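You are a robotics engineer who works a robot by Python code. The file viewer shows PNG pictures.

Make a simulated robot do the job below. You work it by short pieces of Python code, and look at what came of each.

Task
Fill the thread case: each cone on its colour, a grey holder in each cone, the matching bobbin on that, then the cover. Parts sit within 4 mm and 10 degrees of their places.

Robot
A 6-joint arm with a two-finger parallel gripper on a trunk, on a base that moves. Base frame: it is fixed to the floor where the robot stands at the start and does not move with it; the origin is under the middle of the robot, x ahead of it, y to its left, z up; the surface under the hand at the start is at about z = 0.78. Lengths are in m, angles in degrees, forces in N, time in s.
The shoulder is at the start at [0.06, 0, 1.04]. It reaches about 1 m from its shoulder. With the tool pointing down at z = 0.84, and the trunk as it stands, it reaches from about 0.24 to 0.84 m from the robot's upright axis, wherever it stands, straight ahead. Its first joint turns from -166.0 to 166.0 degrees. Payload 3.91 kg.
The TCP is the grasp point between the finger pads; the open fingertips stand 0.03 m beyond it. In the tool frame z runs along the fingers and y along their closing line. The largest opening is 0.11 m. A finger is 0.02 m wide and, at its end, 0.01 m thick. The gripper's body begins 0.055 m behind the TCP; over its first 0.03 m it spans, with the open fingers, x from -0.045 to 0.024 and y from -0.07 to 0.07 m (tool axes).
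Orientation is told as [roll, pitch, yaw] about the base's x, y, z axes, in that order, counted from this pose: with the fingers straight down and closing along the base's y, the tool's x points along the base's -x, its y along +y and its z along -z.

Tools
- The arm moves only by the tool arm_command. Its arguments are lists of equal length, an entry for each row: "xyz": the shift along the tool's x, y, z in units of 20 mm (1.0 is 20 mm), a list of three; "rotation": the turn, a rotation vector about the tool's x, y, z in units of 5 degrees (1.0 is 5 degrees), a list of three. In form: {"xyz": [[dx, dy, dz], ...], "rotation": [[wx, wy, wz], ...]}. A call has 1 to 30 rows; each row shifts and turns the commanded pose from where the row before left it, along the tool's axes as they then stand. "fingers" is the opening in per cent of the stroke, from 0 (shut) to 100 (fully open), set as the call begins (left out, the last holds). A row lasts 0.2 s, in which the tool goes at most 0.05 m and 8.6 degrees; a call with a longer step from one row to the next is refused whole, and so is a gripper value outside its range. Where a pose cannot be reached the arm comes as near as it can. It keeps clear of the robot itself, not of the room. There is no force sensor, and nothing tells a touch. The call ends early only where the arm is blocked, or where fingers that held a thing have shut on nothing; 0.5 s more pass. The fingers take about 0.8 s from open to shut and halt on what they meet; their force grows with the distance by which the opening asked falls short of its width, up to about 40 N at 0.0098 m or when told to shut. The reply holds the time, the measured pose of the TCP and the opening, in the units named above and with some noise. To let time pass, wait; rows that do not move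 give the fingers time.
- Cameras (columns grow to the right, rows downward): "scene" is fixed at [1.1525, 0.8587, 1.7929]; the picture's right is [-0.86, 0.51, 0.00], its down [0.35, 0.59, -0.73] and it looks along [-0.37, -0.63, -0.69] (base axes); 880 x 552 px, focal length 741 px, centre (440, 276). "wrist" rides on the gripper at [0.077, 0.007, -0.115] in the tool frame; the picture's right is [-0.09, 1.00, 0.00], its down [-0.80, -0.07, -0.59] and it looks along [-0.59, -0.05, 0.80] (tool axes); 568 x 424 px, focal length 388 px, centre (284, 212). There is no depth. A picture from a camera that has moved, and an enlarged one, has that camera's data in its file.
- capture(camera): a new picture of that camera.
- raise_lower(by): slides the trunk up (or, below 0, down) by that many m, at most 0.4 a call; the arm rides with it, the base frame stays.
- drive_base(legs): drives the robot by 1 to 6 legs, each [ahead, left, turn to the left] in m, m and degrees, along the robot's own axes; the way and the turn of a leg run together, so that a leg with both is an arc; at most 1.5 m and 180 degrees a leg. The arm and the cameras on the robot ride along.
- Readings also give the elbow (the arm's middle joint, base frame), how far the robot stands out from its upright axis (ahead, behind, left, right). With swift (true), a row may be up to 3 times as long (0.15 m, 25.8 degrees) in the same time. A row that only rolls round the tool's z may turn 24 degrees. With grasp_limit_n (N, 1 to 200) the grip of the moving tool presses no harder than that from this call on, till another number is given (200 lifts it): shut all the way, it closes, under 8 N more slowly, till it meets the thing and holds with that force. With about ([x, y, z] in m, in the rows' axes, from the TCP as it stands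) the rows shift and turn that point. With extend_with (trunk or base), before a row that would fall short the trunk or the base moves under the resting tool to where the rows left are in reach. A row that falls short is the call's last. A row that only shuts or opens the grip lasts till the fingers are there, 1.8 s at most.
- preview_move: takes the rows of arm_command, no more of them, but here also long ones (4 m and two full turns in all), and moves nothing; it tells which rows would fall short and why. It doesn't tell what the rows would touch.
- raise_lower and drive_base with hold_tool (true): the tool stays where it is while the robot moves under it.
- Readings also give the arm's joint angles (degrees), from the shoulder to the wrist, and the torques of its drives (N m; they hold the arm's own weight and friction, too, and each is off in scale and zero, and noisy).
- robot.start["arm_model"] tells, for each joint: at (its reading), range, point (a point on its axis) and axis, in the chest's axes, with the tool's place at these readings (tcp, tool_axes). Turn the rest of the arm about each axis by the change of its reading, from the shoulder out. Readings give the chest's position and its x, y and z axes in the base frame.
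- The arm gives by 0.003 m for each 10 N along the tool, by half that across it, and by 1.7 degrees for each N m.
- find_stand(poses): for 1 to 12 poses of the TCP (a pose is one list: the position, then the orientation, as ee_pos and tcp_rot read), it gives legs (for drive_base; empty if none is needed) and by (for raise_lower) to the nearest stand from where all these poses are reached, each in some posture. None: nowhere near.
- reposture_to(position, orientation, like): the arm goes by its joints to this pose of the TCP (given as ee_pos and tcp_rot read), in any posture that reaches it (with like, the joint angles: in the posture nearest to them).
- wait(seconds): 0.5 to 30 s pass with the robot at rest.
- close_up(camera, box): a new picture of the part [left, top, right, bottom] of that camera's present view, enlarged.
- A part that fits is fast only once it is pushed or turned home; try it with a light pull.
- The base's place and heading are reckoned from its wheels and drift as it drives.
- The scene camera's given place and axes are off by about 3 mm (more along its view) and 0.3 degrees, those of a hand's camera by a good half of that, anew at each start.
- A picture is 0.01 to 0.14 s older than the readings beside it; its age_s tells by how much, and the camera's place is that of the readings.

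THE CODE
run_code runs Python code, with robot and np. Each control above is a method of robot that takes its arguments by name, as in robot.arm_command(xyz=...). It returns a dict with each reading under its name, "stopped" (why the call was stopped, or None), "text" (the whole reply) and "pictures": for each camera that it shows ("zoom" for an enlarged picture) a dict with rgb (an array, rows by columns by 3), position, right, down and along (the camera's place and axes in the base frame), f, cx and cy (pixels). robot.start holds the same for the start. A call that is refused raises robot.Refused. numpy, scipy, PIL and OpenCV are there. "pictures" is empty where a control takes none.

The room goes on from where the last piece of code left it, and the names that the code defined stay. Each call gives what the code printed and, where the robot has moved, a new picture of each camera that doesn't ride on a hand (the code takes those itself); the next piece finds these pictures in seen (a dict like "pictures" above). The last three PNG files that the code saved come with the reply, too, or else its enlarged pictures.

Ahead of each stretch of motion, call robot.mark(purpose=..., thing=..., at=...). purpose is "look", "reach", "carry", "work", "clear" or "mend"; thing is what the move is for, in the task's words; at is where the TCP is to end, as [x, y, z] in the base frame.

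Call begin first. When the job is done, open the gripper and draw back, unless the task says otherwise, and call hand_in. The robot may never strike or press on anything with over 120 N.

Request:
begin()

```text
The code runs in /workdir/runs/start0.
time_s: 0.0
ee_pos: [0.435, -0.2458, 1.1206]
tcp_rot: [-0.1, 0.0, 0.0]
opening: 0.1101
joint angles: [24.9, 20.7, 0.0, 83.0, 0.0, 76.3, -24.9]
joint torques: [0.38, -20.92, 0.02, -7.73, -1.12, 0.09, 0.04]
elbow: [0.1558, -0.0438, 1.4604]
trunk travel left (down, up): [-0.455, 0.085]
robot x, y, heading: [-0.0025, -0.0012, 0.0]
stands out: [0.511, 0.28, 0.28, 0.317]
chest position: [0.0017, 0.0001, 1.0399]
chest axes: [[1.0, 0.0, -0.0006], [0.0, 1.0, 0.0006], [0.0006, -0.0006, 1.0]]
at 0 s; pictures: scene
```

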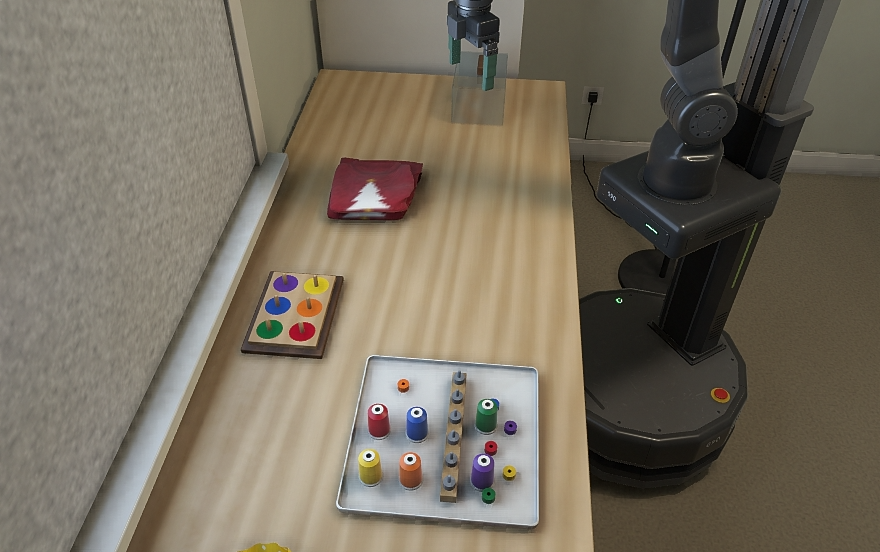

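```python
from PIL import Image
print(robot.start.keys())
for k,v in robot.start.items():
    if k not in('pictures',): print(k,v)
print({k:{kk:vv for kk,vv in v.items() if kk!='rgb'} for k,v in robot.start['pictures'].items()})
def sv(p,name): Image.fromarray(p['rgb']).save(name)
z1=robot.close_up(camera='scene',box=[325,345,555,535]);print(z1['text']);z1=z1['pictures']['zoom'];sv(z1,'a.png')
z2=robot.close_up(camera='scene',box=[230,255,370,365])['pictures']['zoom'];sv(z2,'b.png')
z3=robot.close_up(camera='scene',box=[410,10,560,140])['pictures']['zoom'];sv(z3,'c.png')
print({kk:vv for kk,vv in z1.items() if kk!='rgb'},z1['rgb'].shape)
```

```text
dict_keys(['stopped', 'text', 'time_s', 'ee_pos', 'tcp_rot', 'opening', 'joint angles', 'joint torques', 'elbow', 'trunk travel left (down, up)', 'robot x, y, heading', 'stands out', 'chest position', 'chest axes', 'pictures', 'arm_model'])
stopped None
text time_s: 0.0
ee_pos: [0.435, -0.2458, 1.1206]
tcp_rot: [-0.1, 0.0, 0.0]
opening: 0.1101
joint angles: [24.9, 20.7, 0.0, 83.0, 0.0, 76.3, -24.9]
joint torques: [0.38, -20.92, 0.02, -7.73, -1.12, 0.09, 0.04]
elbow: [0.1558, -0.0438, 1.4604]
trunk travel left (down, up): [-0.455, 0.085]
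robot x, y, heading: [-0.0025, -0.0012, 0.0]
stands out: [0.511, 0.28, 0.28, 0.317]
chest position: [0.0017, 0.0001, 1.0399]
chest axes: [[1.0, 0.0, -0.0006], [0.0, 1.0, 0.0006], [0.0006, -0.0006, 1.0]]
time_s 0.0
ee_pos [0.435, -0.2458, 1.1206]
tcp_rot [-0.1, 0.0, 0.0]
opening 0.1101
joint angles [24.9, 20.7, 0.0, 83.0, 0.0, 76.3, -24.9]
joint torques [0.38, -20.92, 0.02, -7.73, -1.12, 0.09, 0.04]
elbow [0.1558, -0.0438, 1.4604]
trunk travel left (down, up) [-0.455, 0.085]
robot x, y, heading [-0.0025, -0.0012, 0.0]
stands out [0.511, 0.28, 0.28, 0.317]
chest position [0.0017, 0.0001, 1.0399]
chest axes [[1.0, 0.0, -0.0006], [0.0, 1.0, 0.0006], [0.0006, -0.0006, 1.0]]
arm_model {'at': [24.94, 20.71, 0.0, 83.0, 0.0, 76.29, -24.94], 'range': [[-164.0, 164.0], [-84.0, 118.0], [0.0, 0.0], [2.0, 152.0], [-164.0, 164.0], [-115.0, 115.0], [-172.0, 172.0]], 'point': [[0.0594, 0.0005, -0.1798], [0.0593, 0.0007, 0.0002], [0.1006, -0.0185, 0.1209], [0.1545, -0.0435, 0.4201], [0.2453, -0.0857, 0.3444], [0.4335, -0.2451, 0.2866], [0.4336, -0.2451, 0.2166]], 'axis': [[0.0006, -0.0006, -1.0], [0.4217, 0.9067, -0.0003], [0.0, 0.0, 0.0], [0.4217, 0.9067, -0.0003], [0.8811, -0.4098, -0.2361], [0.4217, 0.9068, -0.0004], [0.0006, -0.0007, -1.0]], 'slides': [False, False, False, False, False, False, False], 'tcp': [0.4337, -0.2452, 0.0816], 'tool_axes': [[-1.0, 0.0, -0.0006], [0.0, 1.0, -0.0007], [0.0006, -0.0007, -1.0]]}
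{'scene': {'position': array([1.1525, 0.8587, 1.7929]), 'right': array([-0.8626,  0.5059,  0.    ]), 'down': array([ 0.348 ,  0.5934, -0.7258]), 'along': array([-0.3672, -0.6261, -0.6879]), 'f': 740.8, 'cx': 440.0, 'cy': 276.0, 'age_s': 0.093}, 'wrist': {'position': array([ 0.3578, -0.24  ,  1.2345]), 'right': array([ 8.92e-02,  9.96e-01, -5.00e-04]), 'down': array([ 0.8004, -0.0714,  0.5952]), 'along': array([ 0.5928, -0.0536, -0.8035]), 'f': 388.5, 'cx': 284.0, 'cy': 212.0, 'age_s': 0.028}}
2.91 times; it has an f, cx and cy of its own
{'position': array([1.1525, 0.8587, 1.7929]), 'right': array([-0.8626,  0.5059,  0.    ]), 'down': array([ 0.348 ,  0.5934, -0.7258]), 'along': array([-0.3672, -0.6261, -0.6879]), 'f': 2152.2, 'cx': 440.0, 'cy': -200.5, 'age_s': 0.093} (552, 880, 3)
at 0 s; pictures: a.png, b.png, c.png
```

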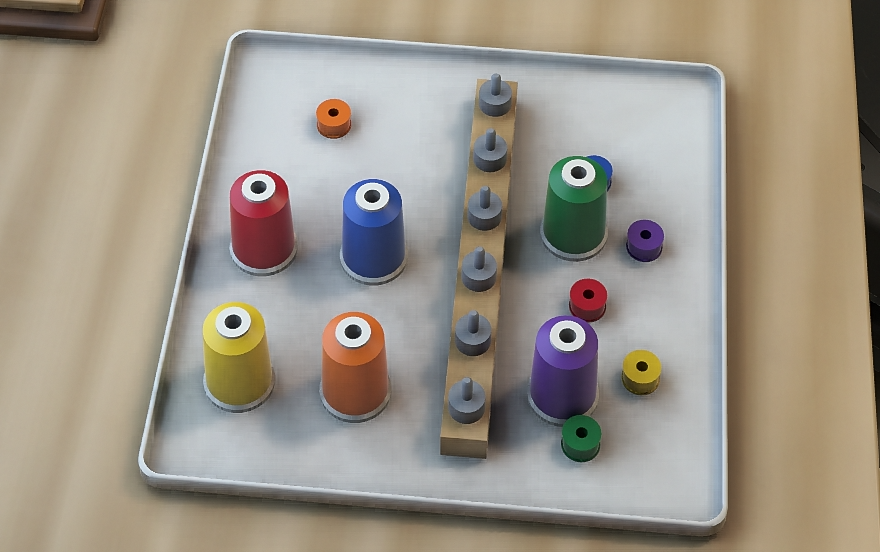

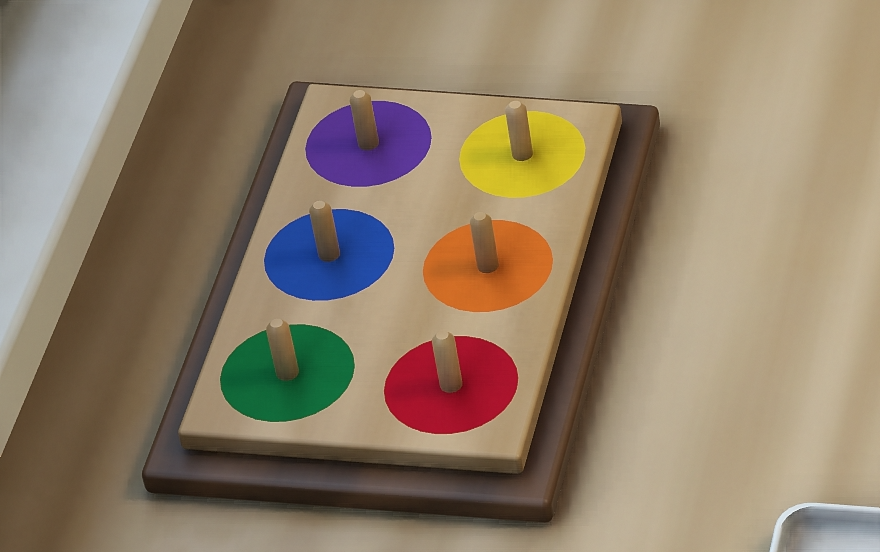

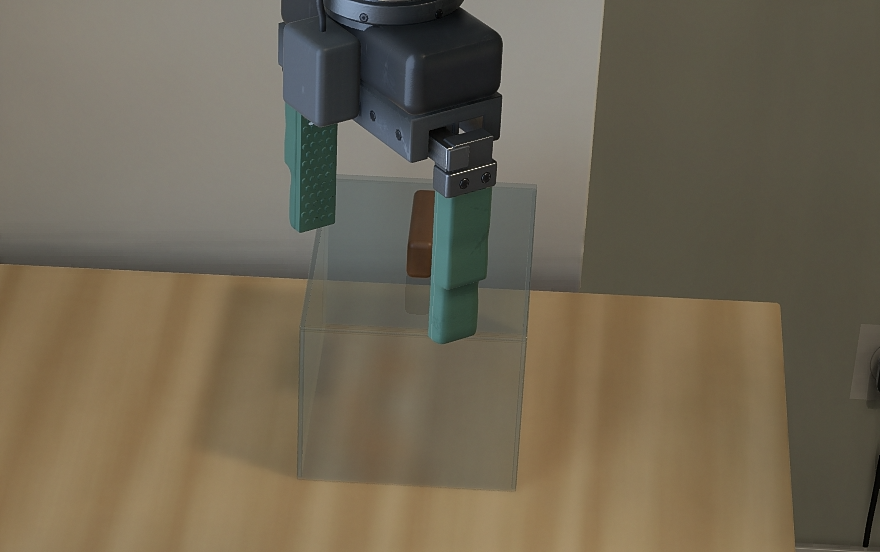

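```python
S0=robot.start['pictures']['scene']
def ray(p,u,v):
    d=np.array(p['along'])+np.array(p['right'])*(u-p['cx'])/p['f']+np.array(p['down'])*(v-p['cy'])/p['f']
    return np.array(p['position']),d/np.linalg.norm(d)
def hit(p,u,v,z):
    o,d=ray(p,u,v); return o+d*(z-o[2])/d[2]
def proj(p,X):
    X=np.asarray(X,float)-np.array(p['position']); z=X@np.array(p['along'])
    return np.stack([p['cx']+p['f']*(X@np.array(p['right']))/z,p['cy']+p['f']*(X@np.array(p['down']))/z],-1)
np.set_printoptions(precision=4,suppress=True,linewidth=160)
for n,(u,v) in dict(tableNearR=(593,550),tableFarR=(565,81),tableFarL=(319,69),tableNearL=(130,550),shirt=(375,190),yellowthing=(265,548)).items(): print(n,hit(S0,u,v,.78))
print('case')
for u,v in [(145,490),(552,521),(660,120),(290,95)]: print(hit(z2,u,v,.78))
for n,(u,v) in dict(purple=(368,143),yellow=(522,154),blue=(329,254),orange=(487,265),green=(287,372),red=(451,384)).items(): print(n,hit(z2,u,v,.80))
print('tray')
for u,v in [(140,485),(722,535),(725,75),(233,40)]: print(hit(z1,u,v,.78))
for n,(u,v) in dict(red=(263,248),blue=(373,257),yellow=(238,384),orange=(355,394),green=(574,234),purple=(563,397)).items(): print(n,hit(z1,u,v,.785))
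print('cover')
for u,v in [(297,479),(517,490)]: print(hit(z3,u,v,.78))
w=robot.capture(camera='wrist')['pictures']['wrist'];sv(w,'a.png')
za=robot.close_up(camera='scene',box=[400,365,546,457])['pictures']['zoom'];sv(za,'b.png')
zb=robot.close_up(camera='scene',box=[390,425,536,517])['pictures']['zoom'];sv(zb,'c.png')
```

```text
tableNearR [0.7112 0.5387 0.78  ]
tableFarR [-0.0796 -0.5621  0.78  ]
tableFarL [ 0.4769 -0.9674  0.78  ]
tableNearL [1.2822 0.2038 0.78  ]
shirt [ 0.5956 -0.382   0.78  ]
yellowthing [1.1147 0.2986 0.78  ]
case
[ 1.0201 -0.0712  0.78  ]
[0.9006 0.0156 0.78  ]
[ 0.7802 -0.1523  0.78  ]
[ 0.9009 -0.2397  0.78  ]
purple [ 0.8898 -0.1774  0.8   ]
yellow [ 0.8412 -0.1419  0.8   ]
blue [ 0.9246 -0.1289  0.8   ]
orange [ 0.8761 -0.0938  0.8   ]
green [ 0.9596 -0.0805  0.8   ]
red [ 0.9108 -0.0452  0.8   ]
tray
[1.0025 0.2993 0.78  ]
[0.7615 0.4723 0.78  ]
[0.5858 0.2319 0.78  ]
[0.8293 0.0573 0.78  ]
red [0.8838 0.2052 0.785 ]
blue [0.8337 0.2415 0.785 ]
yellow [0.9342 0.2751 0.785 ]
orange [0.8836 0.3117 0.785 ]
green [0.729  0.2852 0.785 ]
purple [0.79   0.3686 0.785 ]
cover
[ 0.3005 -0.537   0.78  ]
[ 0.1937 -0.4603  0.78  ]
at 0 s; pictures: a.png, b.png, c.png
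```

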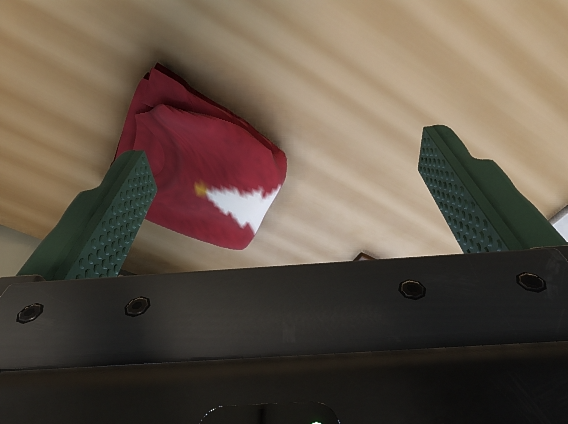

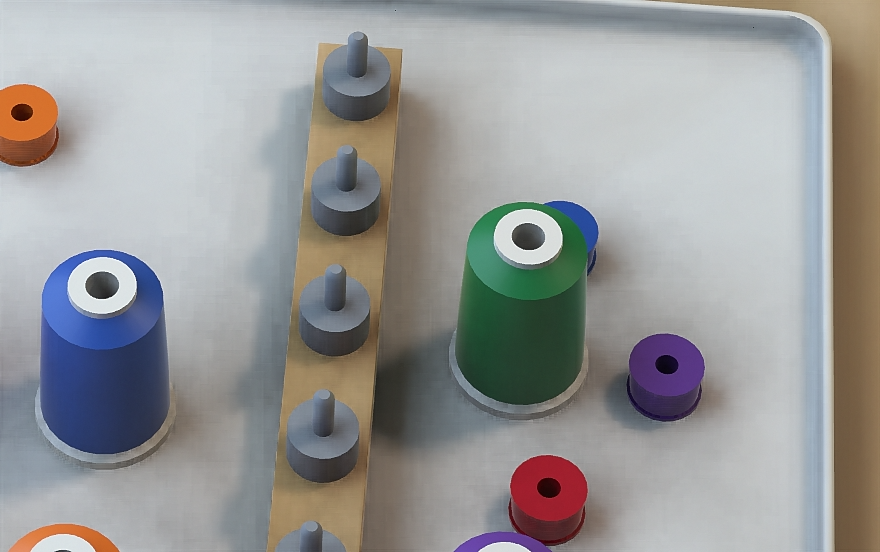

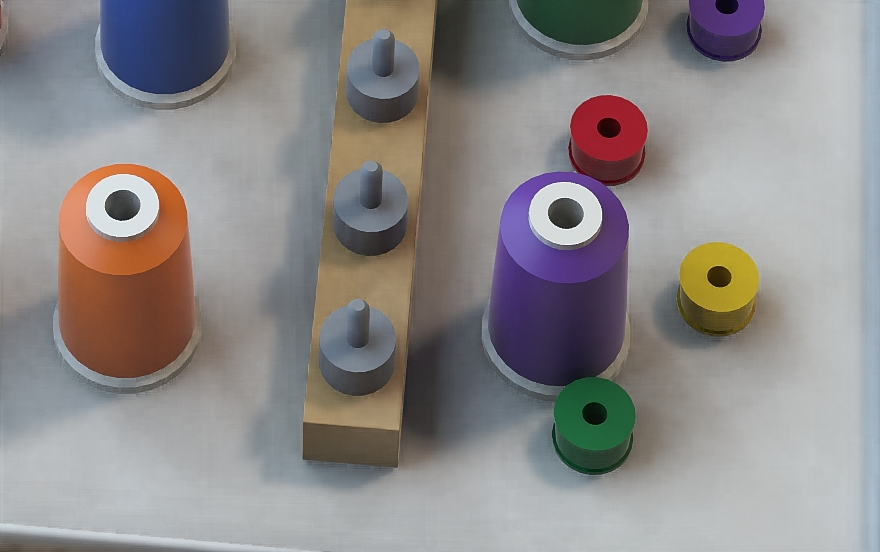

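```python
def zoom(cam,u,v,k=6):
    W,H=(880,552) if cam=='scene' else (568,424)
    w,h=W/k,H/k
    l=min(max(u-w/2,0),W-w); t=min(max(v-h/2,0),H-h)
    return robot.close_up(camera=cam,box=[int(round(l)),int(round(t)),int(round(l+w)),int(round(t+h))])['pictures']['zoom']
def height(p,base,u,v):
    o,d=ray(p,u,v); s=((base[:2]-o[:2])@d[:2])/(d[:2]@d[:2]); X=o+s*d; return X, np.linalg.norm(X[:2]-base[:2])
def size(p,X,px): return px*((X-p['position'])@p['along'])/p['f']
# orange cone in zb
b=hit(zb,127,324,.786); print('base',b,'flange',size(zb,b,147))
t=height(zb,b,122.5,205);print('top',t,size(zb,t[0],74),size(zb,t[0],36))
s=height(zb,b,123,219);print('shoulder',s,size(zb,s[0],129))
# bobbin yellow
b=hit(zb,716,301,.784);t=height(zb,b,719.5,277);print('bobbin',b,t,size(zb,t[0],79),size(zb,t[0],24))
# rack
b=hit(zb,303,460,.783);t=height(zb,b,304,422);print('rack',b,t)
b=hit(zb,356.5,362,t[0][2]);t=height(zb,b,357.5,340);print('holder',b,t,size(zb,t[0],77));t=height(zb,b,358,305);print('pin',t,size(zb,t[0],21.5))
# case
b=hit(z2,552,521,.78);print('case',height(z2,b,551,503))
b=hit(z2,451,384,.80);t=height(z2,b,443,336);print('peg',t,size(z2,t[0],23),size(z2,b,133))
print(height(z3,hit(z3,297,479,.78),301,328),height(z3,hit(z3,517,490,.78),528,339))
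th=np.radians(-35.7);N=np.array([np.cos(th),np.sin(th),0]);T=np.array([-np.sin(th),np.cos(th),0])
for u,v in [(600,168),(676,234),(780,182)]: print('chest',hit(S0,u,v,.86))
print(height(S0,hit(S0,676,234,.86),672,258))
Y=-35.7
P=[[0.9596,-0.0805,.96,0,0,Y],[0.8898,-0.1774,.96,0,0,Y],[0.9596,-0.0805,.86,0,0,Y],[0.934,0.275,.84,0,0,Y],[0.79,0.39,.815,0,0,Y],[0.70,0.27,.815,0,0,Y]]
print(robot.find_stand(poses=P)['text'])
print(robot.find_stand(poses=P+[[0.9,-0.111,1.08,0,0,Y+90],[0.19,-0.58,.95,0,0,Y+90]])['text'])
print(robot.find_stand(poses=P+[[0.9,-0.111,1.08,0,0,Y-90],[0.19,-0.58,.95,0,0,Y-90]])['text'])
sv(robot.close_up(camera='scene',box=[520,270,820,552])['pictures']['zoom'],'a.png')
sv(zoom('scene',480,85),'b.png')
sv(zoom('scene',265,530,4),'c.png')
```

```text
base [0.8824 0.3098 0.786 ] flange 0.03755241672892299
top (array([0.8821, 0.31  , 0.8407]), np.float64(0.000368297992926997)) 0.01827829370161726 0.008892142881867855
shoulder (array([0.8821, 0.3099, 0.8344]), np.float64(0.0003189653066673599)) 0.0319880356743404
bobbin [0.7481 0.3795 0.784 ] (array([0.7479, 0.3796, 0.7954]), np.float64(0.00016513867277982177)) 0.0201679175280944 0.00612696228701602
rack [0.8621 0.364  0.783 ] (array([0.8619, 0.3642, 0.8012]), np.float64(0.00024407411773366087))
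holder [0.8422 0.3565 0.8012] (array([0.842 , 0.3566, 0.8115]), np.float64(0.00016139133790342991)) 0.019116339740714375
pin (array([0.842 , 0.3566, 0.8276]), np.float64(0.00014591835470294508)) 0.005284168349829467
case (array([0.8999, 0.0158, 0.7896]), np.float64(0.0006953643367771196))
peg (array([ 0.9105, -0.0451,  0.8252]), np.float64(0.00037941793997284495)) 0.008169383934183578 0.04785727954561265
(array([ 0.2995, -0.5364,  0.8803]), np.float64(0.0012502295595518433)) (array([ 0.1934, -0.46  ,  0.8802]), np.float64(0.00044027954504021827))
chest [ 0.1841 -0.1083  0.86  ]
chest [0.198  0.1395 0.86  ]
chest [-0.1115  0.124   0.86  ]
(array([0.1948, 0.1438, 0.7989]), np.float64(0.005317057744361007))
legs: [[0.375, 0.075, 0.0]]
by: -0.2
legs: [[0.375, 0.0, 0.0], [0.0, 0.0, -15.0]]
by: -0.2
legs: [[0.375, 0.0, 0.0], [0.0, 0.0, -15.0]]
by: -0.2
at 0 s; pictures: scene, a.png, b.png, c.png
```

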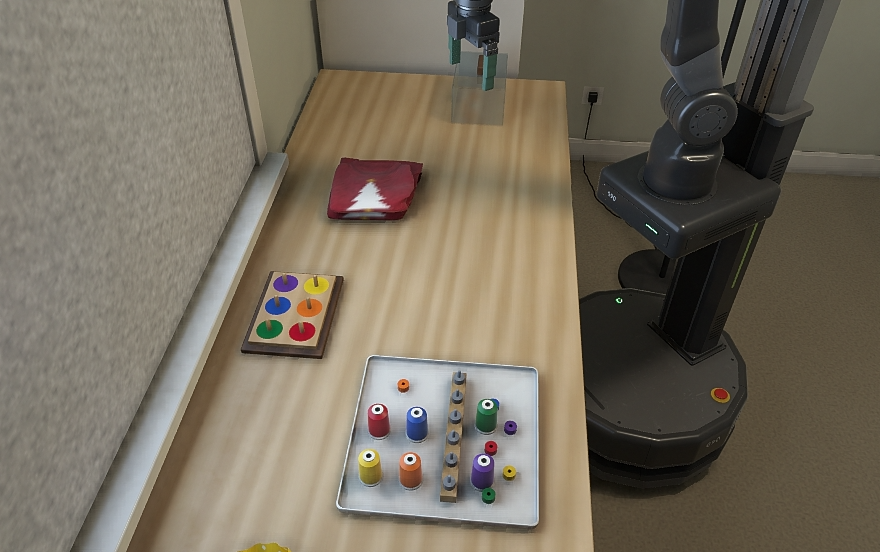

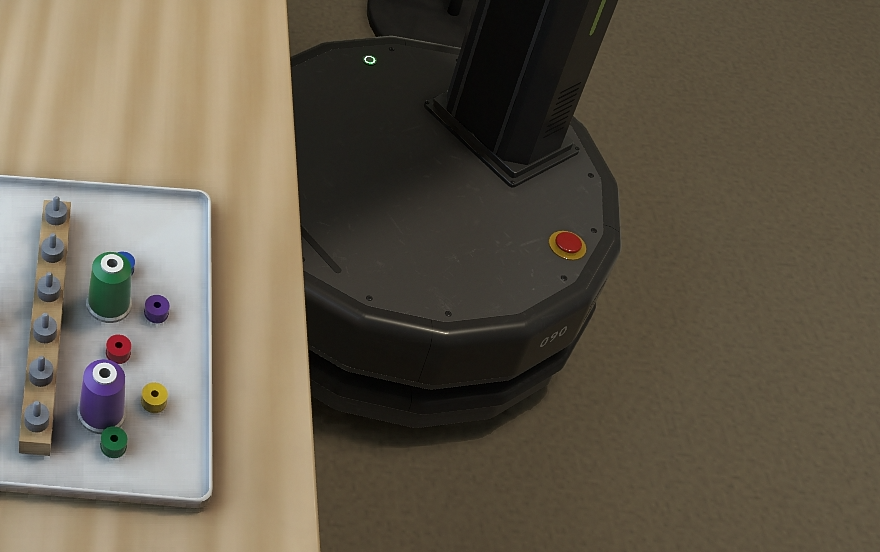

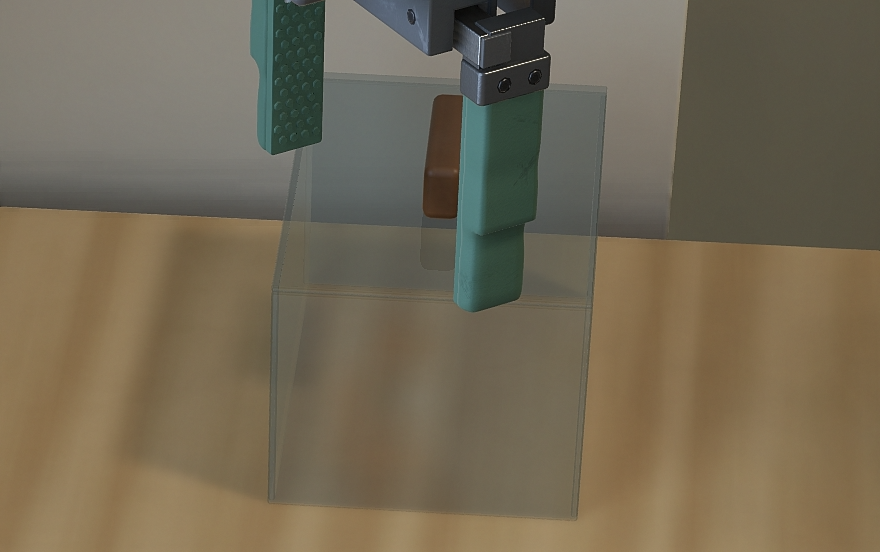

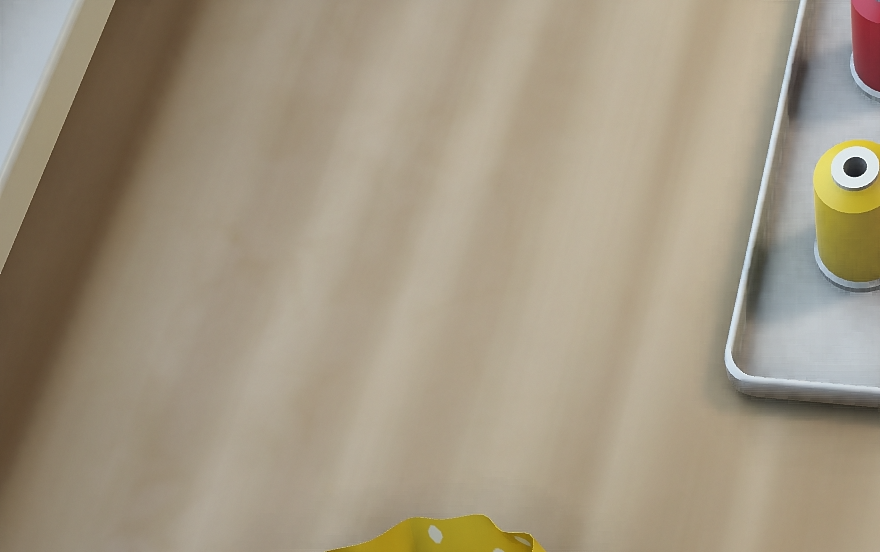

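```python
zl=robot.close_up(camera='scene',box=[180,20,440,200])['pictures']['zoom'];sv(zl,'a.png')
zl2=robot.close_up(camera='scene',box=[20,300,380,552])['pictures']['zoom'];sv(zl2,'b.png')
zw=robot.close_up(camera='wrist',box=[0,180,160,300])['pictures']['zoom'];sv(zw,'c.png')
def ab(X): return np.array([X@N,X@T,X[2]])
for z in (.78,.8,.85,.9,.95):
    print(z,[ab(hit(S0,u,v,z))[:2] for u,v in [(288,153),(268,153),(130,550),(88,550),(319,69)]])
```

```text
0.78 [array([ 0.9383, -0.0895]), array([ 0.9863, -0.085 ]), array([0.9223, 0.9137]), array([0.9821, 0.9193]), array([ 0.9518, -0.5073])]
0.8 [array([ 0.9284, -0.0606]), array([ 0.9754, -0.0563]), array([0.9127, 0.9228]), array([0.9713, 0.9282]), array([ 0.9416, -0.4702])]
0.85 [array([0.9035, 0.0114]), array([0.9482, 0.0155]), array([0.8886, 0.9453]), array([0.9443, 0.9504]), array([ 0.9161, -0.3776])]
0.9 [array([0.8787, 0.0834]), array([0.921 , 0.0874]), array([0.8646, 0.9678]), array([0.9173, 0.9727]), array([ 0.8906, -0.2849])]
0.95 [array([0.8538, 0.1555]), array([0.8938, 0.1592]), array([0.8405, 0.9903]), array([0.8903, 0.9949]), array([ 0.865 , -0.1923])]
at 0 s; pictures: a.png, b.png, c.png
```

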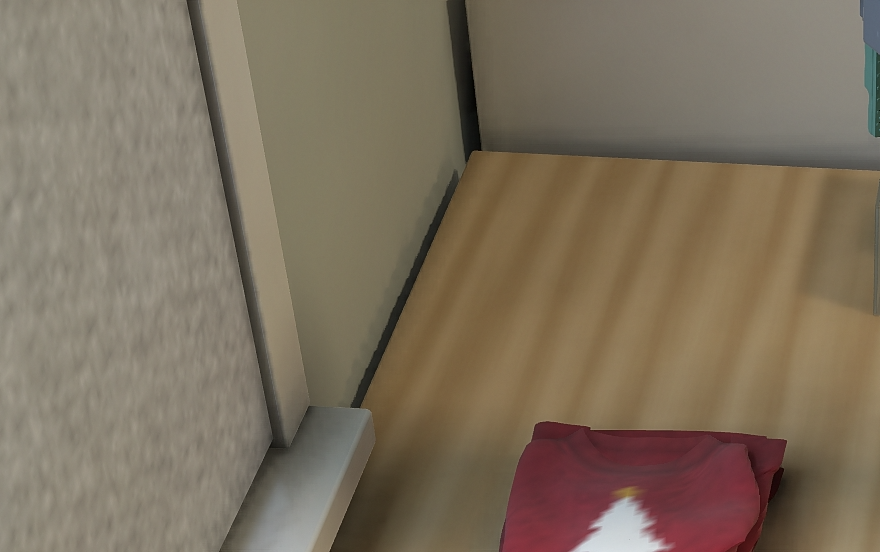

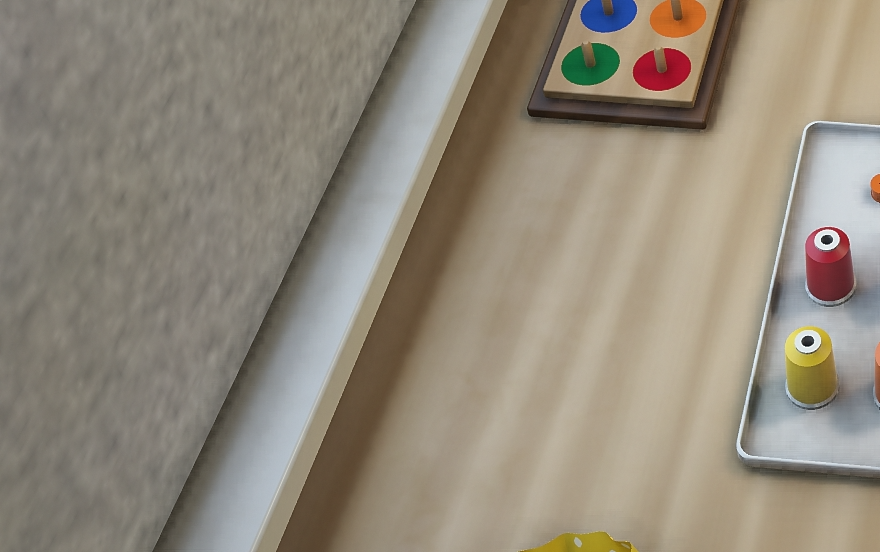

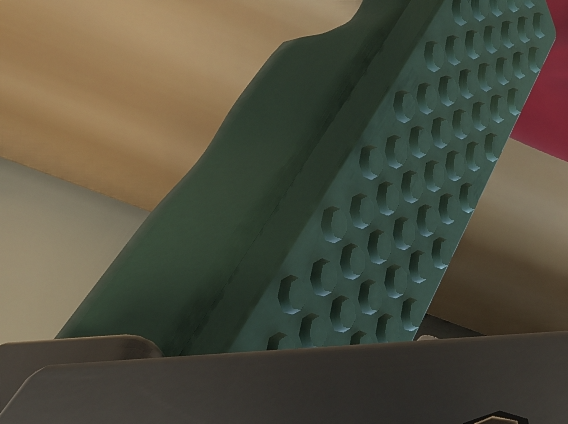

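```python
from scipy.spatial.transform import Rotation as Ro
import cv2,time
R0=np.diag([-1.,1,-1])
def Rof(rpy): return Ro.from_euler('xyz',rpy,degrees=True).as_matrix()@R0
for i in range(4):
    r=robot.capture(camera='wrist');p=r['pictures']['wrist']
    print([k for k in r if k not in('text','pictures')] if i==0 else '',r.get('ee_pos'),r.get('tcp_rot'),p['position'],p['along'],p['right'])
tgt=0.04*N+0.285*T; d=tgt[:2]-np.array([-0.0025,-0.0012])
h=th/2; k=np.sin(h)/h
leg=np.array([[np.cos(h),np.sin(h)],[-np.sin(h),np.cos(h)]])@d/k
print(tgt,leg)
endtcp=tgt+0.4375*N-0.2446*T+[0,0,1.12]
robot.mark(purpose='reach',thing='cones',at=[float(x) for x in endtcp])
r=robot.drive_base(legs=[[float(leg[0]),float(leg[1]),-35.7]]);print(r['text']);last=r
```

```text
['stopped', 'taken'] None None [ 0.3578 -0.24    1.2345] [ 0.5928 -0.0536 -0.8035] [ 0.0892  0.996  -0.0005]
 None None [ 0.3578 -0.24    1.2345] [ 0.5928 -0.0536 -0.8035] [ 0.0892  0.996  -0.0005]
 None None [ 0.3578 -0.24    1.2345] [ 0.5928 -0.0536 -0.8035] [ 0.0892  0.996  -0.0005]
 None None [ 0.3578 -0.24    1.2345] [ 0.5928 -0.0536 -0.8035] [ 0.0892  0.996  -0.0005]
[0.1988 0.2081 0.    ] [0.1295 0.2652]
time_s: 2.2
ee_pos: [0.4098, -0.2435, 1.1196]
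tcp_rot: [0.1, 0.1, -35.5]
opening: 0.1101
joint angles: [25.0, 20.7, 0.0, 83.0, 0.0, 76.4, -25.0]
joint torques: [0.21, -20.55, 0.26, -7.39, -1.01, 0.13, 0.07]
elbow: [0.301, 0.0845, 1.4589]
trunk travel left (down, up): [-0.455, 0.085]
robot x, y, heading: [0.2008, 0.2082, -35.3]
stands out: [0.511, 0.28, 0.28, 0.317]
chest position: [0.1999, 0.2083, 1.0398]
chest axes: [[0.8148, -0.5797, -0.0005], [0.5797, 0.8148, 0.001], [-0.0002, -0.0011, 1.0]]
at 2 s; pictures: scene
```

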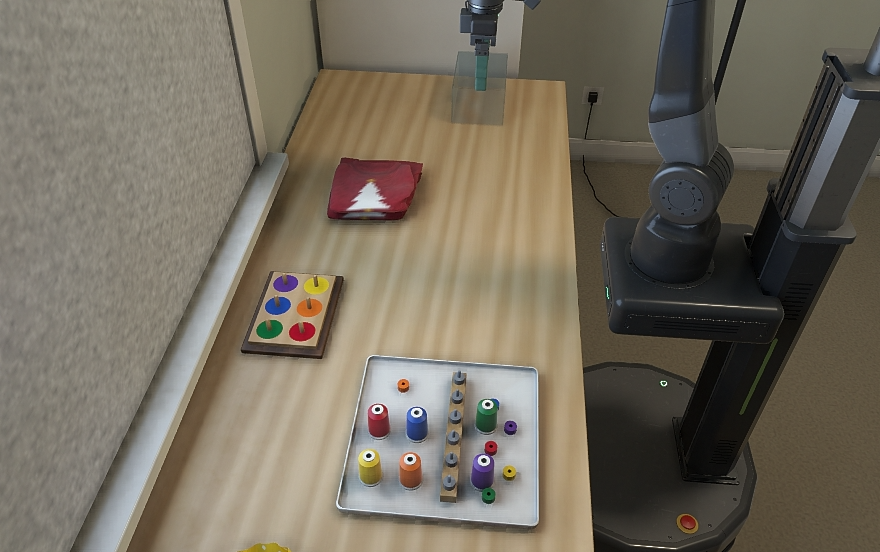

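```python
from scipy.optimize import least_squares
from scipy.ndimage import map_coordinates,gaussian_filter
Q=np.array([N,T,[0,0,1]])   # base -> table frame
def tf(p):
    q=dict(p)
    for k in('position','right','down','along'): q[k]=Q@np.array(p[k],float)
    M=np.array([q['right'],q['down'],q['along']]);U,_,V=np.linalg.svd(M);q['right'],q['down'],q['along']=U@V
    return q
S=tf(S0)
def szoom(X,k=6): u,v=proj(S,X); return tf(zoom('scene',u,v,k))
def circ(c,r,ang): return np.asarray(c)+r*np.stack([np.cos(ang),np.sin(ang),0*ang],-1)
def angs(p,c,part,n=60):
    a0=np.arctan2(*(p['position'][:2]-np.asarray(c)[:2])[::-1])
    if part=='full': return a0+np.linspace(0,2*np.pi,n,endpoint=False)
    if part=='near': return a0+np.radians(np.linspace(-75,75,n))
    if part=='far': return a0+np.pi+np.radians(np.linspace(-95,95,n))
    return a0+np.radians(np.concatenate([np.linspace(lo,hi,n//len(part)) for lo,hi in part]))
def blur(p):
    if 'bl' not in p: p['bl']=gaussian_filter(np.sqrt(p['rgb'].astype(np.float32)*255),(1,1,0))
    return p['bl']
def edges_at(p,P,nrm,win,thr=2.0):
    s=np.arange(-win,win+.01,.5);G=P[:,None,:]+nrm[:,None,:]*s[None,:,None]
    im=blur(p);H,W=im.shape[:2]
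    V=np.stack([map_coordinates(im[...,k],[G[...,1]-.5,G[...,0]-.5],order=1,mode='nearest') for k in range(3)],-1)
    g=np.linalg.norm(V[:,2:]-V[:,:-2],axis=-1);s=s[1:-1]
    i=g.argmax(1);ok=(i>0)&(i<len(s)-1)&(g.max(1)>thr)&(P[:,0]>3)&(P[:,0]<W-3)&(P[:,1]>3)&(P[:,1]<H-3)
    i=np.clip(i,1,len(s)-2);j=np.arange(len(i));a,b,c=g[j,i-1],g[j,i],g[j,i+1]
    off=s[i]+.5*np.clip(.5*(a-c)/(a-2*b+c-1e-9),-1,1)
    return (P+nrm*off[:,None])[ok]
def edges(p,c,r,part,win,n=60,thr=2.0):
    A=angs(p,c,part,n);P=proj(p,circ(c,r,A));t=proj(p,circ(c,r,A+.01))-P;t/=np.linalg.norm(t,axis=1)[:,None]
    return edges_at(p,P,np.stack([t[:,1],-t[:,0]],-1),win,thr)
def hits(p,E,z):
    d=p['along']+np.outer((E[:,0]-p['cx'])/p['f'],p['right'])+np.outer((E[:,1]-p['cy'])/p['f'],p['down'])
    return p['position']+d*((z-p['position'][2])/d[:,2])[:,None]
def cres(p,E,c,r): return (np.linalg.norm(hits(p,E,c[2])[:,:2]-np.asarray(c)[:2],axis=1)-r)*1000
def fitcirc(p,c,r,part,wins=(8,4,2.5),fixr=False):
    c=np.array(c,float)
    for w in wins:
        E=edges(p,c,r,part,w)
        f=lambda x:cres(p,E,[x[0]/1e3,x[1]/1e3,c[2]],r if fixr else x[2]/1e3)
        s=least_squares(f,[c[0]*1e3,c[1]*1e3,r*1e3],loss='cauchy',f_scale=.03*w+.02);c[:2]=s.x[:2]/1e3;r=r if fixr else s.x[2]/1e3
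    return c,r,np.median(abs(s.fun)),len(E)
def draw(p,cs,name=None,im=None):
    im=p['rgb'].copy() if im is None else im
    for c,r in cs:
        for u,v in proj(p,circ(c,r,np.linspace(0,2*np.pi,48,endpoint=False))):
            if 0<=u<im.shape[1] and 0<=v<im.shape[0]: im[int(v),int(u)]=(0,255,255); im[min(int(v)+1,im.shape[0]-1),int(u)]=(255,0,255)
    if name: Image.fromarray(im).save(name)
    return im
Z1=tf(z1);Z2=tf(z2)
SC={}
cone0={};bob0={};hol0={};peg0={}
for n,(u,v) in dict(red=(258,187),blue=(372,196),yellow=(233,321),orange=(352.5,331.5),green=(578,172.5),purple=(567.5,335)).items():
    X=hit(Z1,u,v,.8405);p=SC['c'+n]=szoom(X-[0,0,.025]);f=fitcirc(p,X,.0045,'full');g=fitcirc(p,f[0],.0091,'far');cone0[n]=f[0];print(n,f,g)
for n,(u,v) in dict(orange=(333,112),blue=(594,169),purple=(646,234),red=(588.5,294),yellow=(642,366.5),green=(581.5,432.5)).items():
    X=hit(Z1,u,v,.795);p=SC['b'+n]=szoom(X);f=fitcirc(p,X,.0101,'far' if n!='blue' else [(80,195)],fixr=n=='blue');bob0[n]=f[0];print(n,f)
for n,(u,v) in enumerate([(495.5,94),(490.5,149),(485,207),(479.5,269),(473.5,333),(467,400)]):
    X=hit(Z1,u,v,.8115);p=SC['h%d'%n]=szoom(X);f=fitcirc(p,X,.0096,[(85,150),(210,275)]);hol0[n]=f[0];print(n,f)
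for n,(u,v) in dict(purple=(368,143),yellow=(522,154),blue=(329,254),orange=(487,265),green=(287,372),red=(451,384)).items():
    X=hit(Z2,u,v,.798);p=SC['p'+n]=szoom(X);f=fitcirc(p,X,.024,[(-160,160)]);peg0[n]=f[0];print(n,f)
w0=tf(robot.capture(camera='wrist')['pictures']['wrist']);sv(w0,'a.png')
Rw=Q@Rof(last['tcp_rot']);print(Rw.T@(w0['position']-Q@last['ee_pos']),Rw.T@w0['along'],Rw.T@w0['right'])
ws=robot.start['pictures']['wrist'];print(R0@ws['along'],R0@ws['right'])
sv(szoom(Q@last['ee_pos']+[0,0,.04],5),'b.png')
```

```text
red (array([0.5973, 0.6817, 0.8405]), np.float64(0.004372603120897933), np.float64(0.014106006483036171), 60) (array([0.5973, 0.6817, 0.8405]), np.float64(0.009026820668903833), np.float64(0.015530553611559084), 60)
blue (array([0.5354, 0.6819, 0.8405]), np.float64(0.004368896328616046), np.float64(0.012995967382693936), 60) (array([0.5354, 0.6819, 0.8405]), np.float64(0.009012350263432282), np.float64(0.020232172065819294), 60)
yellow (array([0.5973, 0.7663, 0.8405]), np.float64(0.004380057407236186), np.float64(0.013004779545766967), 60) (array([0.5974, 0.7663, 0.8405]), np.float64(0.009038798533638061), np.float64(0.015540356342983418), 60)
orange (array([0.5354, 0.7665, 0.8405]), np.float64(0.0043742557207564125), np.float64(0.01542894842328571), 60) (array([0.5354, 0.7665, 0.8405]), np.float64(0.009024595586559703), np.float64(0.021318166825248265), 60)
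green (array([0.4254, 0.656 , 0.8405]), np.float64(0.004359763896122333), np.float64(0.014338551988227286), 60) (array([0.4254, 0.6561, 0.8405]), np.float64(0.009033198732451675), np.float64(0.017264806070503222), 60)
purple (array([0.4263, 0.7586, 0.8405]), np.float64(0.004385374467377778), np.float64(0.013927322693889355), 60) (array([0.4263, 0.7587, 0.8405]), np.float64(0.009012289482729837), np.float64(0.01850592620109958), 60)
orange (array([0.5696, 0.592 , 0.795 ]), np.float64(0.010082781215876696), np.float64(0.02641907160032611), 60)
blue (array([0.4159, 0.619 , 0.795 ]), 0.0101, np.float64(0.02160428403908104), 60)
purple (array([0.386 , 0.6609, 0.795 ]), np.float64(0.010134949411698055), np.float64(0.020615676792733705), 60)
red (array([0.4159, 0.7026, 0.795 ]), np.float64(0.010098671023532551), np.float64(0.02045448910769146), 60)
yellow (array([0.3859, 0.7444, 0.795 ]), np.float64(0.01005190896053825), np.float64(0.018179895884715483), 60)
green (array([0.4159, 0.7861, 0.795 ]), np.float64(0.0101147576471811), np.float64(0.03068812790061031), 60)
0 (array([0.4758, 0.5813, 0.8115]), np.float64(0.009478113184280445), np.float64(0.02291367644280916), 57)
1 (array([0.4757, 0.6211, 0.8115]), np.float64(0.00947421296231768), np.float64(0.026669093550766958), 60)
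2 (array([0.4758, 0.661 , 0.8115]), np.float64(0.009523671115355986), np.float64(0.021117163567759348), 60)
3 (array([0.4758, 0.7008, 0.8115]), np.float64(0.009506282083598095), np.float64(0.013765191734356474), 60)
4 (array([0.4758, 0.7406, 0.8115]), np.float64(0.009511216969359377), np.float64(0.02400266258079098), 60)
5 (array([0.4758, 0.7805, 0.8115]), np.float64(0.009521958525332355), np.float64(0.018233679912241403), 60)
purple (array([0.8266, 0.3733, 0.798 ]), np.float64(0.02387746295800947), np.float64(0.05830531702617596), 60)
yellow (array([0.7664, 0.3736, 0.798 ]), np.float64(0.023765864608817487), np.float64(0.0655127036505599), 60)
blue (array([0.8267, 0.4332, 0.798 ]), np.float64(0.023849744868479066), np.float64(0.05905839577956089), 60)
orange (array([0.7665, 0.4335, 0.798 ]), np.float64(0.02385621189932393), np.float64(0.05857005149612765), 60)
green (array([0.8268, 0.4931, 0.798 ]), np.float64(0.02383752029772164), np.float64(0.050609120552082276), 60)
red (array([0.7666, 0.4933, 0.798 ]), np.float64(0.02383775533761505), np.float64(0.057760756064331384), 60)
[ 0.0772  0.0068 -0.1163] [-0.5921 -0.0516  0.8042] [-0.0873  0.9962 -0.0003]
[-0.5928 -0.0536  0.8035] [-0.0892  0.996   0.0005]
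at 2 s; pictures: a.png, b.png
```

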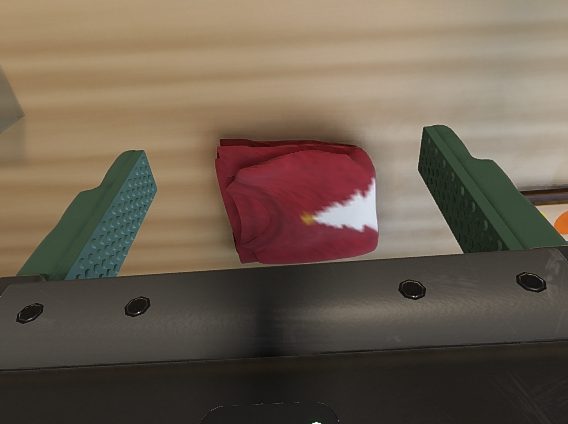

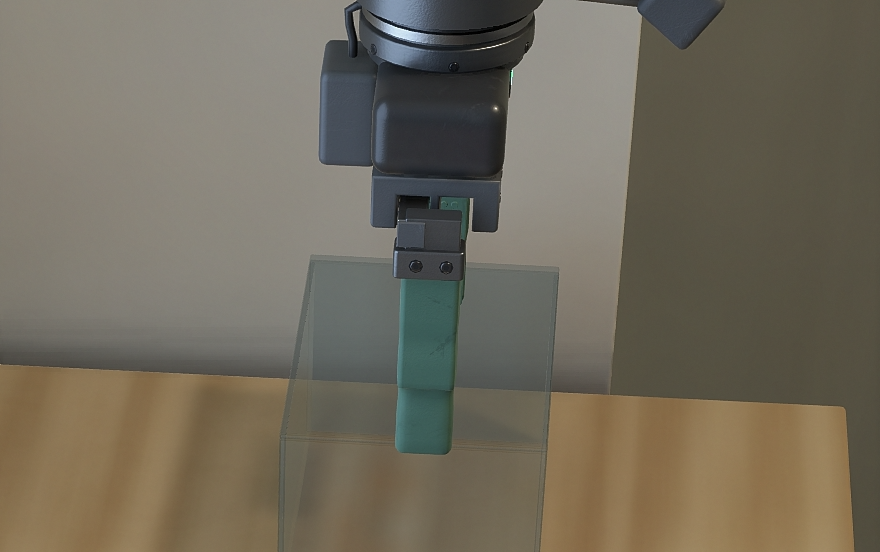

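```python
FL=tf(zoom('wrist',135,178,5));FR=tf(zoom('wrist',447,158,5))
def up(p,name,k=2): Image.fromarray(p['rgb'] if isinstance(p,dict) else p).resize((int((p['rgb'] if isinstance(p,dict) else p).shape[1]*k),int((p['rgb'] if isinstance(p,dict) else p).shape[0]*k)),Image.BICUBIC).save(name)
def gam(im,g=.6): return (255*(im/255.)**g).astype(np.uint8)
up(gam(FL['rgb']),'a.png');up(gam(FR['rgb']),'b.png')
for p in(FL,FR):print({k:v for k,v in p.items() if k!='rgb'},p['rgb'].shape)
```

```text
{'position': array([0.3978, 0.0477, 1.236 ]), 'right': array([0.0838, 0.9965, 0.0019]), 'down': array([ 0.8024, -0.0686,  0.5928]), 'along': array([ 0.5909, -0.0481, -0.8053]), 'f': 1935.8, 'cx': 1026.4, 'cy': 381.4, 'age_s': 0.049} (424, 568, 3)
{'position': array([0.3978, 0.0477, 1.236 ]), 'right': array([0.0838, 0.9965, 0.0019]), 'down': array([ 0.8024, -0.0686,  0.5928]), 'along': array([ 0.5909, -0.0481, -0.8053]), 'f': 1935.8, 'cx': -528.1, 'cy': 481.1, 'age_s': 0.049} (424, 568, 3)
at 2 s; pictures: a.png, b.png
```

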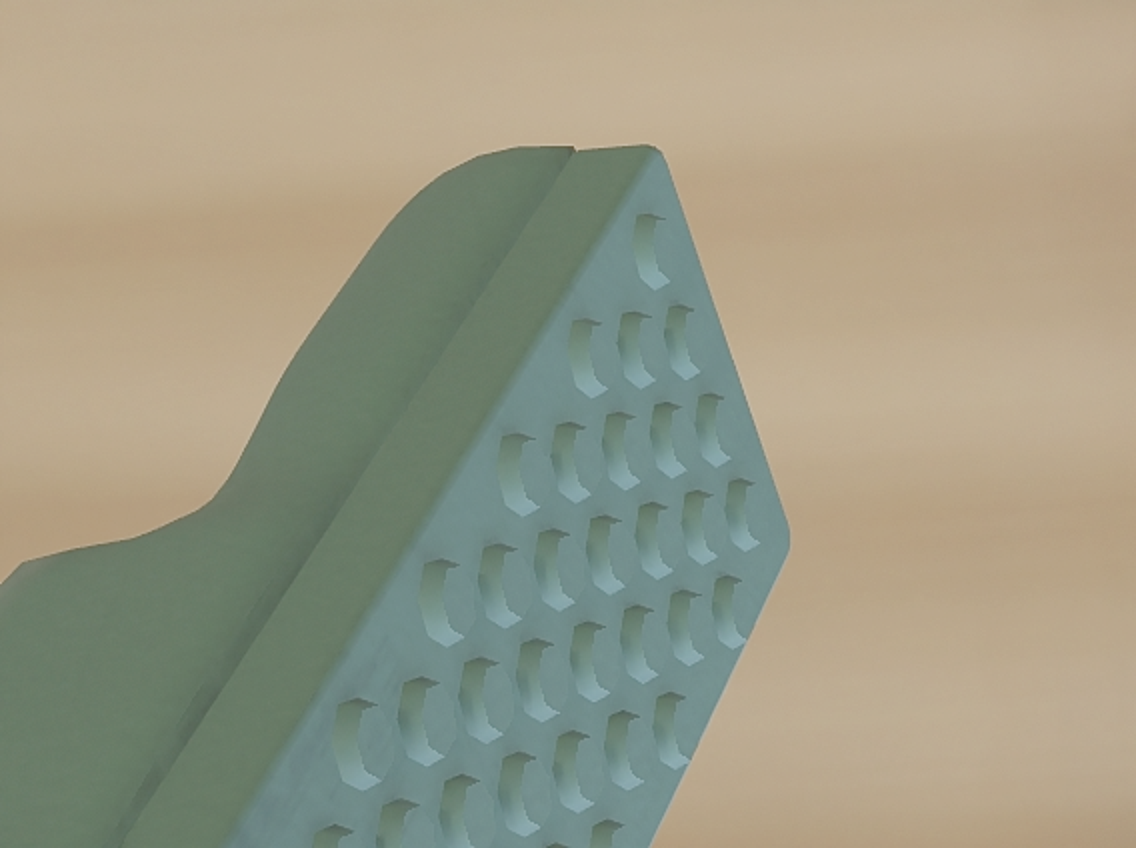

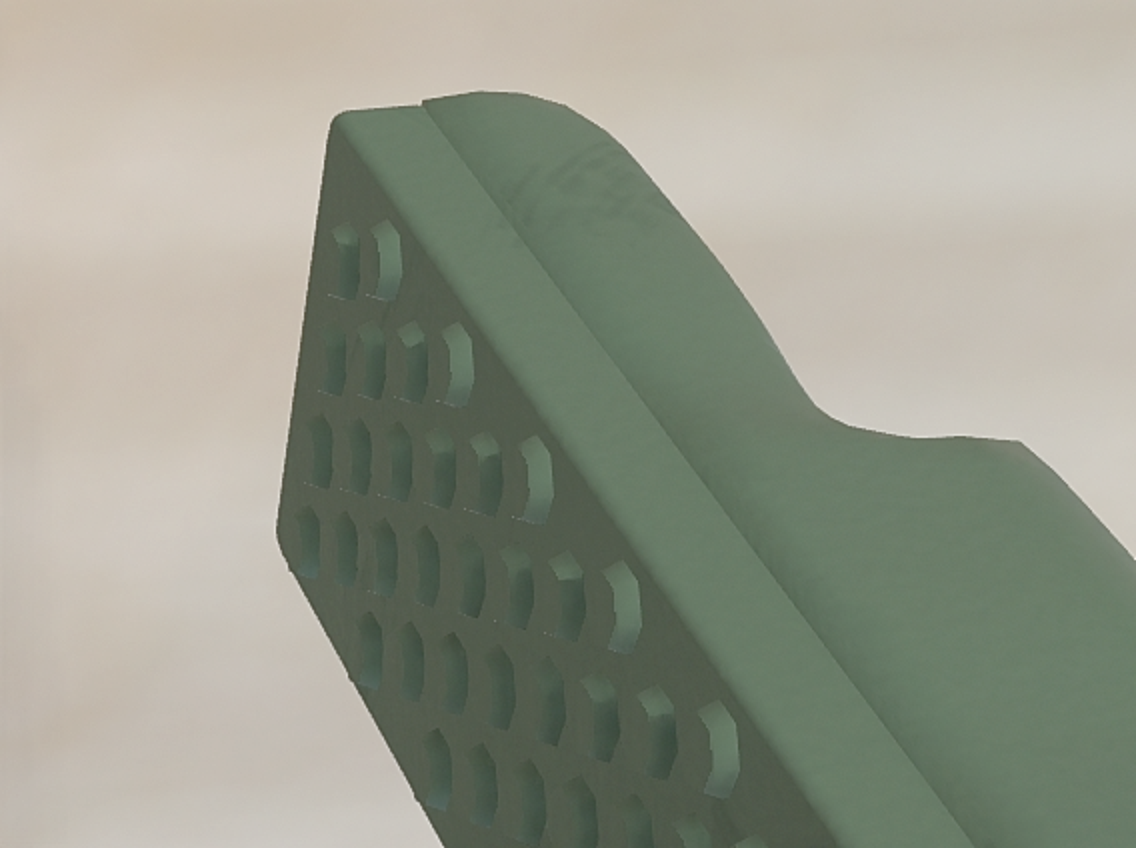

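```python
CAMT=dict(position=np.array([.0772,.0068,-.1152]),right=np.array([-.0882,.9961,0]),along=np.array([-.5925,-.0525,.8039]))
CAMT['down']=np.cross(CAMT['along'],CAMT['right'])
def toolcam(p): q=dict(p);q.update(CAMT);return q
def hity(p,u,v,y): o,d=ray(p,u,v);return o+d*(y-o[1])/d[1]
for half in(.05505,.0556):
  for (l,r_) in [((660,146),(333,112)),((792,541),(275,541))]:
    f=lambda x:(hity(toolcam(FL),l[0]/2,l[1]/2,x[0]-half)-hity(toolcam(FR),r_[0]/2,r_[1]/2,x[0]+half))[[0,2]]*1e3
    s=least_squares(f,[0.]);print(half,s.x*1e3,s.fun,hity(toolcam(FL),l[0]/2,l[1]/2,s.x[0]-half)*1e3)

def Rt(yaw=0): return Ro.from_euler('z',yaw,degrees=True).as_matrix()@R0   # table frame
def meas(r): return Q@np.array(r['ee_pos']),Q@Rof(r['tcp_rot'])
MC=np.array([CAMT['right'],CAMT['down'],CAMT['along']]);U_,_,V_=np.linalg.svd(MC);MC=U_@V_
def campose(p):
    M=np.array([p['right'],p['down'],p['along']]);R=M.T@MC
    return p['position']-R@CAMT['position'],R
def rv(R,yaw=0): return Ro.from_matrix(R@Rt(yaw).T).as_rotvec(degrees=True)
def smooth(pts,rad):
    pts=[np.array(p,float) for p in pts];out=[pts[0]]
    for i in range(1,len(pts)-1):
        a,b,c=pts[i-1],pts[i],pts[i+1];la,lc=np.linalg.norm(a-b),np.linalg.norm(c-b)
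        if la<1e-6 or lc<1e-6: continue
        ri=rad[i-1] if isinstance(rad,list) else rad
        r1,r2=ri if isinstance(ri,tuple) else (ri,ri)
        p0=b+(a-b)/la*min(r1,la*(1 if i==1 else .5));p2=b+(c-b)/lc*min(r2,lc*(1 if i==len(pts)-2 else .5))
        out+=[(1-t)**2*p0+2*t*(1-t)*b+t*t*p2 for t in np.linspace(0,1,15)]
    out.append(pts[-1]);out=np.array(out)
    s=np.r_[0,np.cumsum(np.linalg.norm(np.diff(out,axis=0),axis=1))]
    ss=np.linspace(0,s[-1],400);return np.stack([np.interp(ss,s,out[:,k]) for k in range(3)],-1),ss
def plan(p0,Ra,pts,Rb,v=.235,acc=.45,rad=.02,vend=None,nmin=1):
    P,s=smooth([p0]+list(pts),rad);ds=max(s[1],1e-9)
    t=np.gradient(P,ds,axis=0);kap=gaussian_filter(np.linalg.norm(np.gradient(t,ds,axis=0),axis=1),3)
    V=np.minimum(v,np.maximum(np.sqrt(.6/(kap+1e-6)),.05))
    if vend: V[s>s[-1]-vend[0]]=np.minimum(V[s>s[-1]-vend[0]],vend[1])
    V[0]=V[-1]=0.004
    for i in range(1,len(V)):V[i]=min(V[i],np.sqrt(V[i-1]**2+2*acc*ds))
    for i in range(len(V)-2,-1,-1):V[i]=min(V[i],np.sqrt(V[i+1]**2+2*acc*ds))
    tt=np.r_[0,np.cumsum(2*ds/(V[1:]+V[:-1]))]
    w=Ro.from_matrix(Ra.T@Rb).as_rotvec()
    n=max(nmin,int(np.ceil(tt[-1]/.2)))
    while True:
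        si=np.interp(np.linspace(0,tt[-1],n+1),tt,s);fr=si/s[-1] if s[-1]>1e-6 else np.linspace(0,1,n+1)
        if np.degrees(np.linalg.norm(w))*np.diff(fr).max()<8.4:break
        n+=1
    W=np.stack([np.interp(si,s,P[:,k]) for k in range(3)],-1)
    xyz=[];rot=[]
    for i in range(n):
        Ri=Ra@Ro.from_rotvec(w*fr[i]).as_matrix()
        xyz.append([float(x) for x in Ri.T@(W[i+1]-W[i])/.02]);rot.append([float(x) for x in np.degrees(w)*(fr[i+1]-fr[i])/5])
    return xyz,rot
LOG=[]
def wcap(): return tf(robot.capture(camera='wrist')['pictures']['wrist'])
cp,cR=campose(w0)
print(cp,rv(cR),meas(last)[0],rv(meas(last)[1]))
def mark(purpose,thing,at): robot.mark(purpose=purpose,thing=thing,at=[float(x) for x in Q.T@np.array(at,float)])
def go(pts,R=None,open_mm=None,limit=None,**kw):
    global cp,cR,last,W,mp,mR
    R=cR if R is None else R
    xyz,rot=plan(cp,cR,pts,R,**kw);a=dict(xyz=xyz,rotation=rot)
    if open_mm is not None:a['fingers']=open_mm/1.1
    if limit is not None:a['grasp_limit_n']=limit
    last=robot.arm_command(**a);cp=np.array(pts[-1],float);cR=R
    return report(len(xyz))
def report(n):
    global W,mp,mR
    W=wcap();mp,mR=campose(W);e,eR=meas(last);LOG.append((cp.copy(),cR.copy(),mp,mR,e,eR,last['opening'],last['joint torques'],last['joint angles']))
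    print('t',last['time_s'],'rows',n,'stop',last['stopped'],'cmd',cp,'cam-cmd',np.round((mp-cp)*1e3,2),'ee-cmd',np.round((e-cp)*1e3,1),'rot',np.round(rv(mR),2),'open',last['opening'])
    if last['stopped']: print(last['text']); raise RuntimeError('stopped')
def grip(mm,limit=None):
    global last
    a=dict(xyz=[[0,0,0]],rotation=[[0,0,0]],fingers=mm/1.1)
    if limit is not None:a['grasp_limit_n']=limit
    last=robot.arm_command(**a);report(1)
def prev(seq):
    p,R=cp,cR;xyz=[];rot=[]
    for q,y in seq:
        xyz.append([float(x) for x in R.T@(np.array(q)-p)/.02]);rot.append([float(x) for x in Ro.from_matrix(R.T@Rt(y)).as_rotvec(degrees=True)/5]);p,R=np.array(q),Rt(y)
    print(robot.preview_move(xyz=xyz,rotation=rot)['text'])
prev([([.597,.766,.9],0),([.597,.766,.84],0),([.84,.5,.96],0),([.84,.5,.85],0),([.84,.37,.85],0),([.386,.66,.81],0),([.416,.786,.81],0)])
prev([([.492,-.36,1.0],-90),([.492,-.36,.91],-90),([.492,-.36,1.04],-90),([.8,.435,1.06],-90),([.8,.435,.92],-90)])
```

```text
0.05505 [-0.2813] [-0.2652 -0.1275] [  9.8362 -55.3313  24.5455]
0.05505 [-0.3247] [-0.1313 -0.081 ] [ -9.1696 -55.3747  24.5478]
0.0556 [-0.3521] [-0.2678 -0.1288] [  9.1632 -55.9521  25.9417]
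0.0556 [-0.3959] [-0.1326 -0.0818] [-10.0325 -55.9959  25.944 ]
[0.4748 0.0415 1.1206] [0.1229 0.1309 0.2528] [0.4749 0.0414 1.1196] [0.0998 0.1002 0.1999]
every row is in reach
every row is in reach
at 2 s; pictures: scene
```

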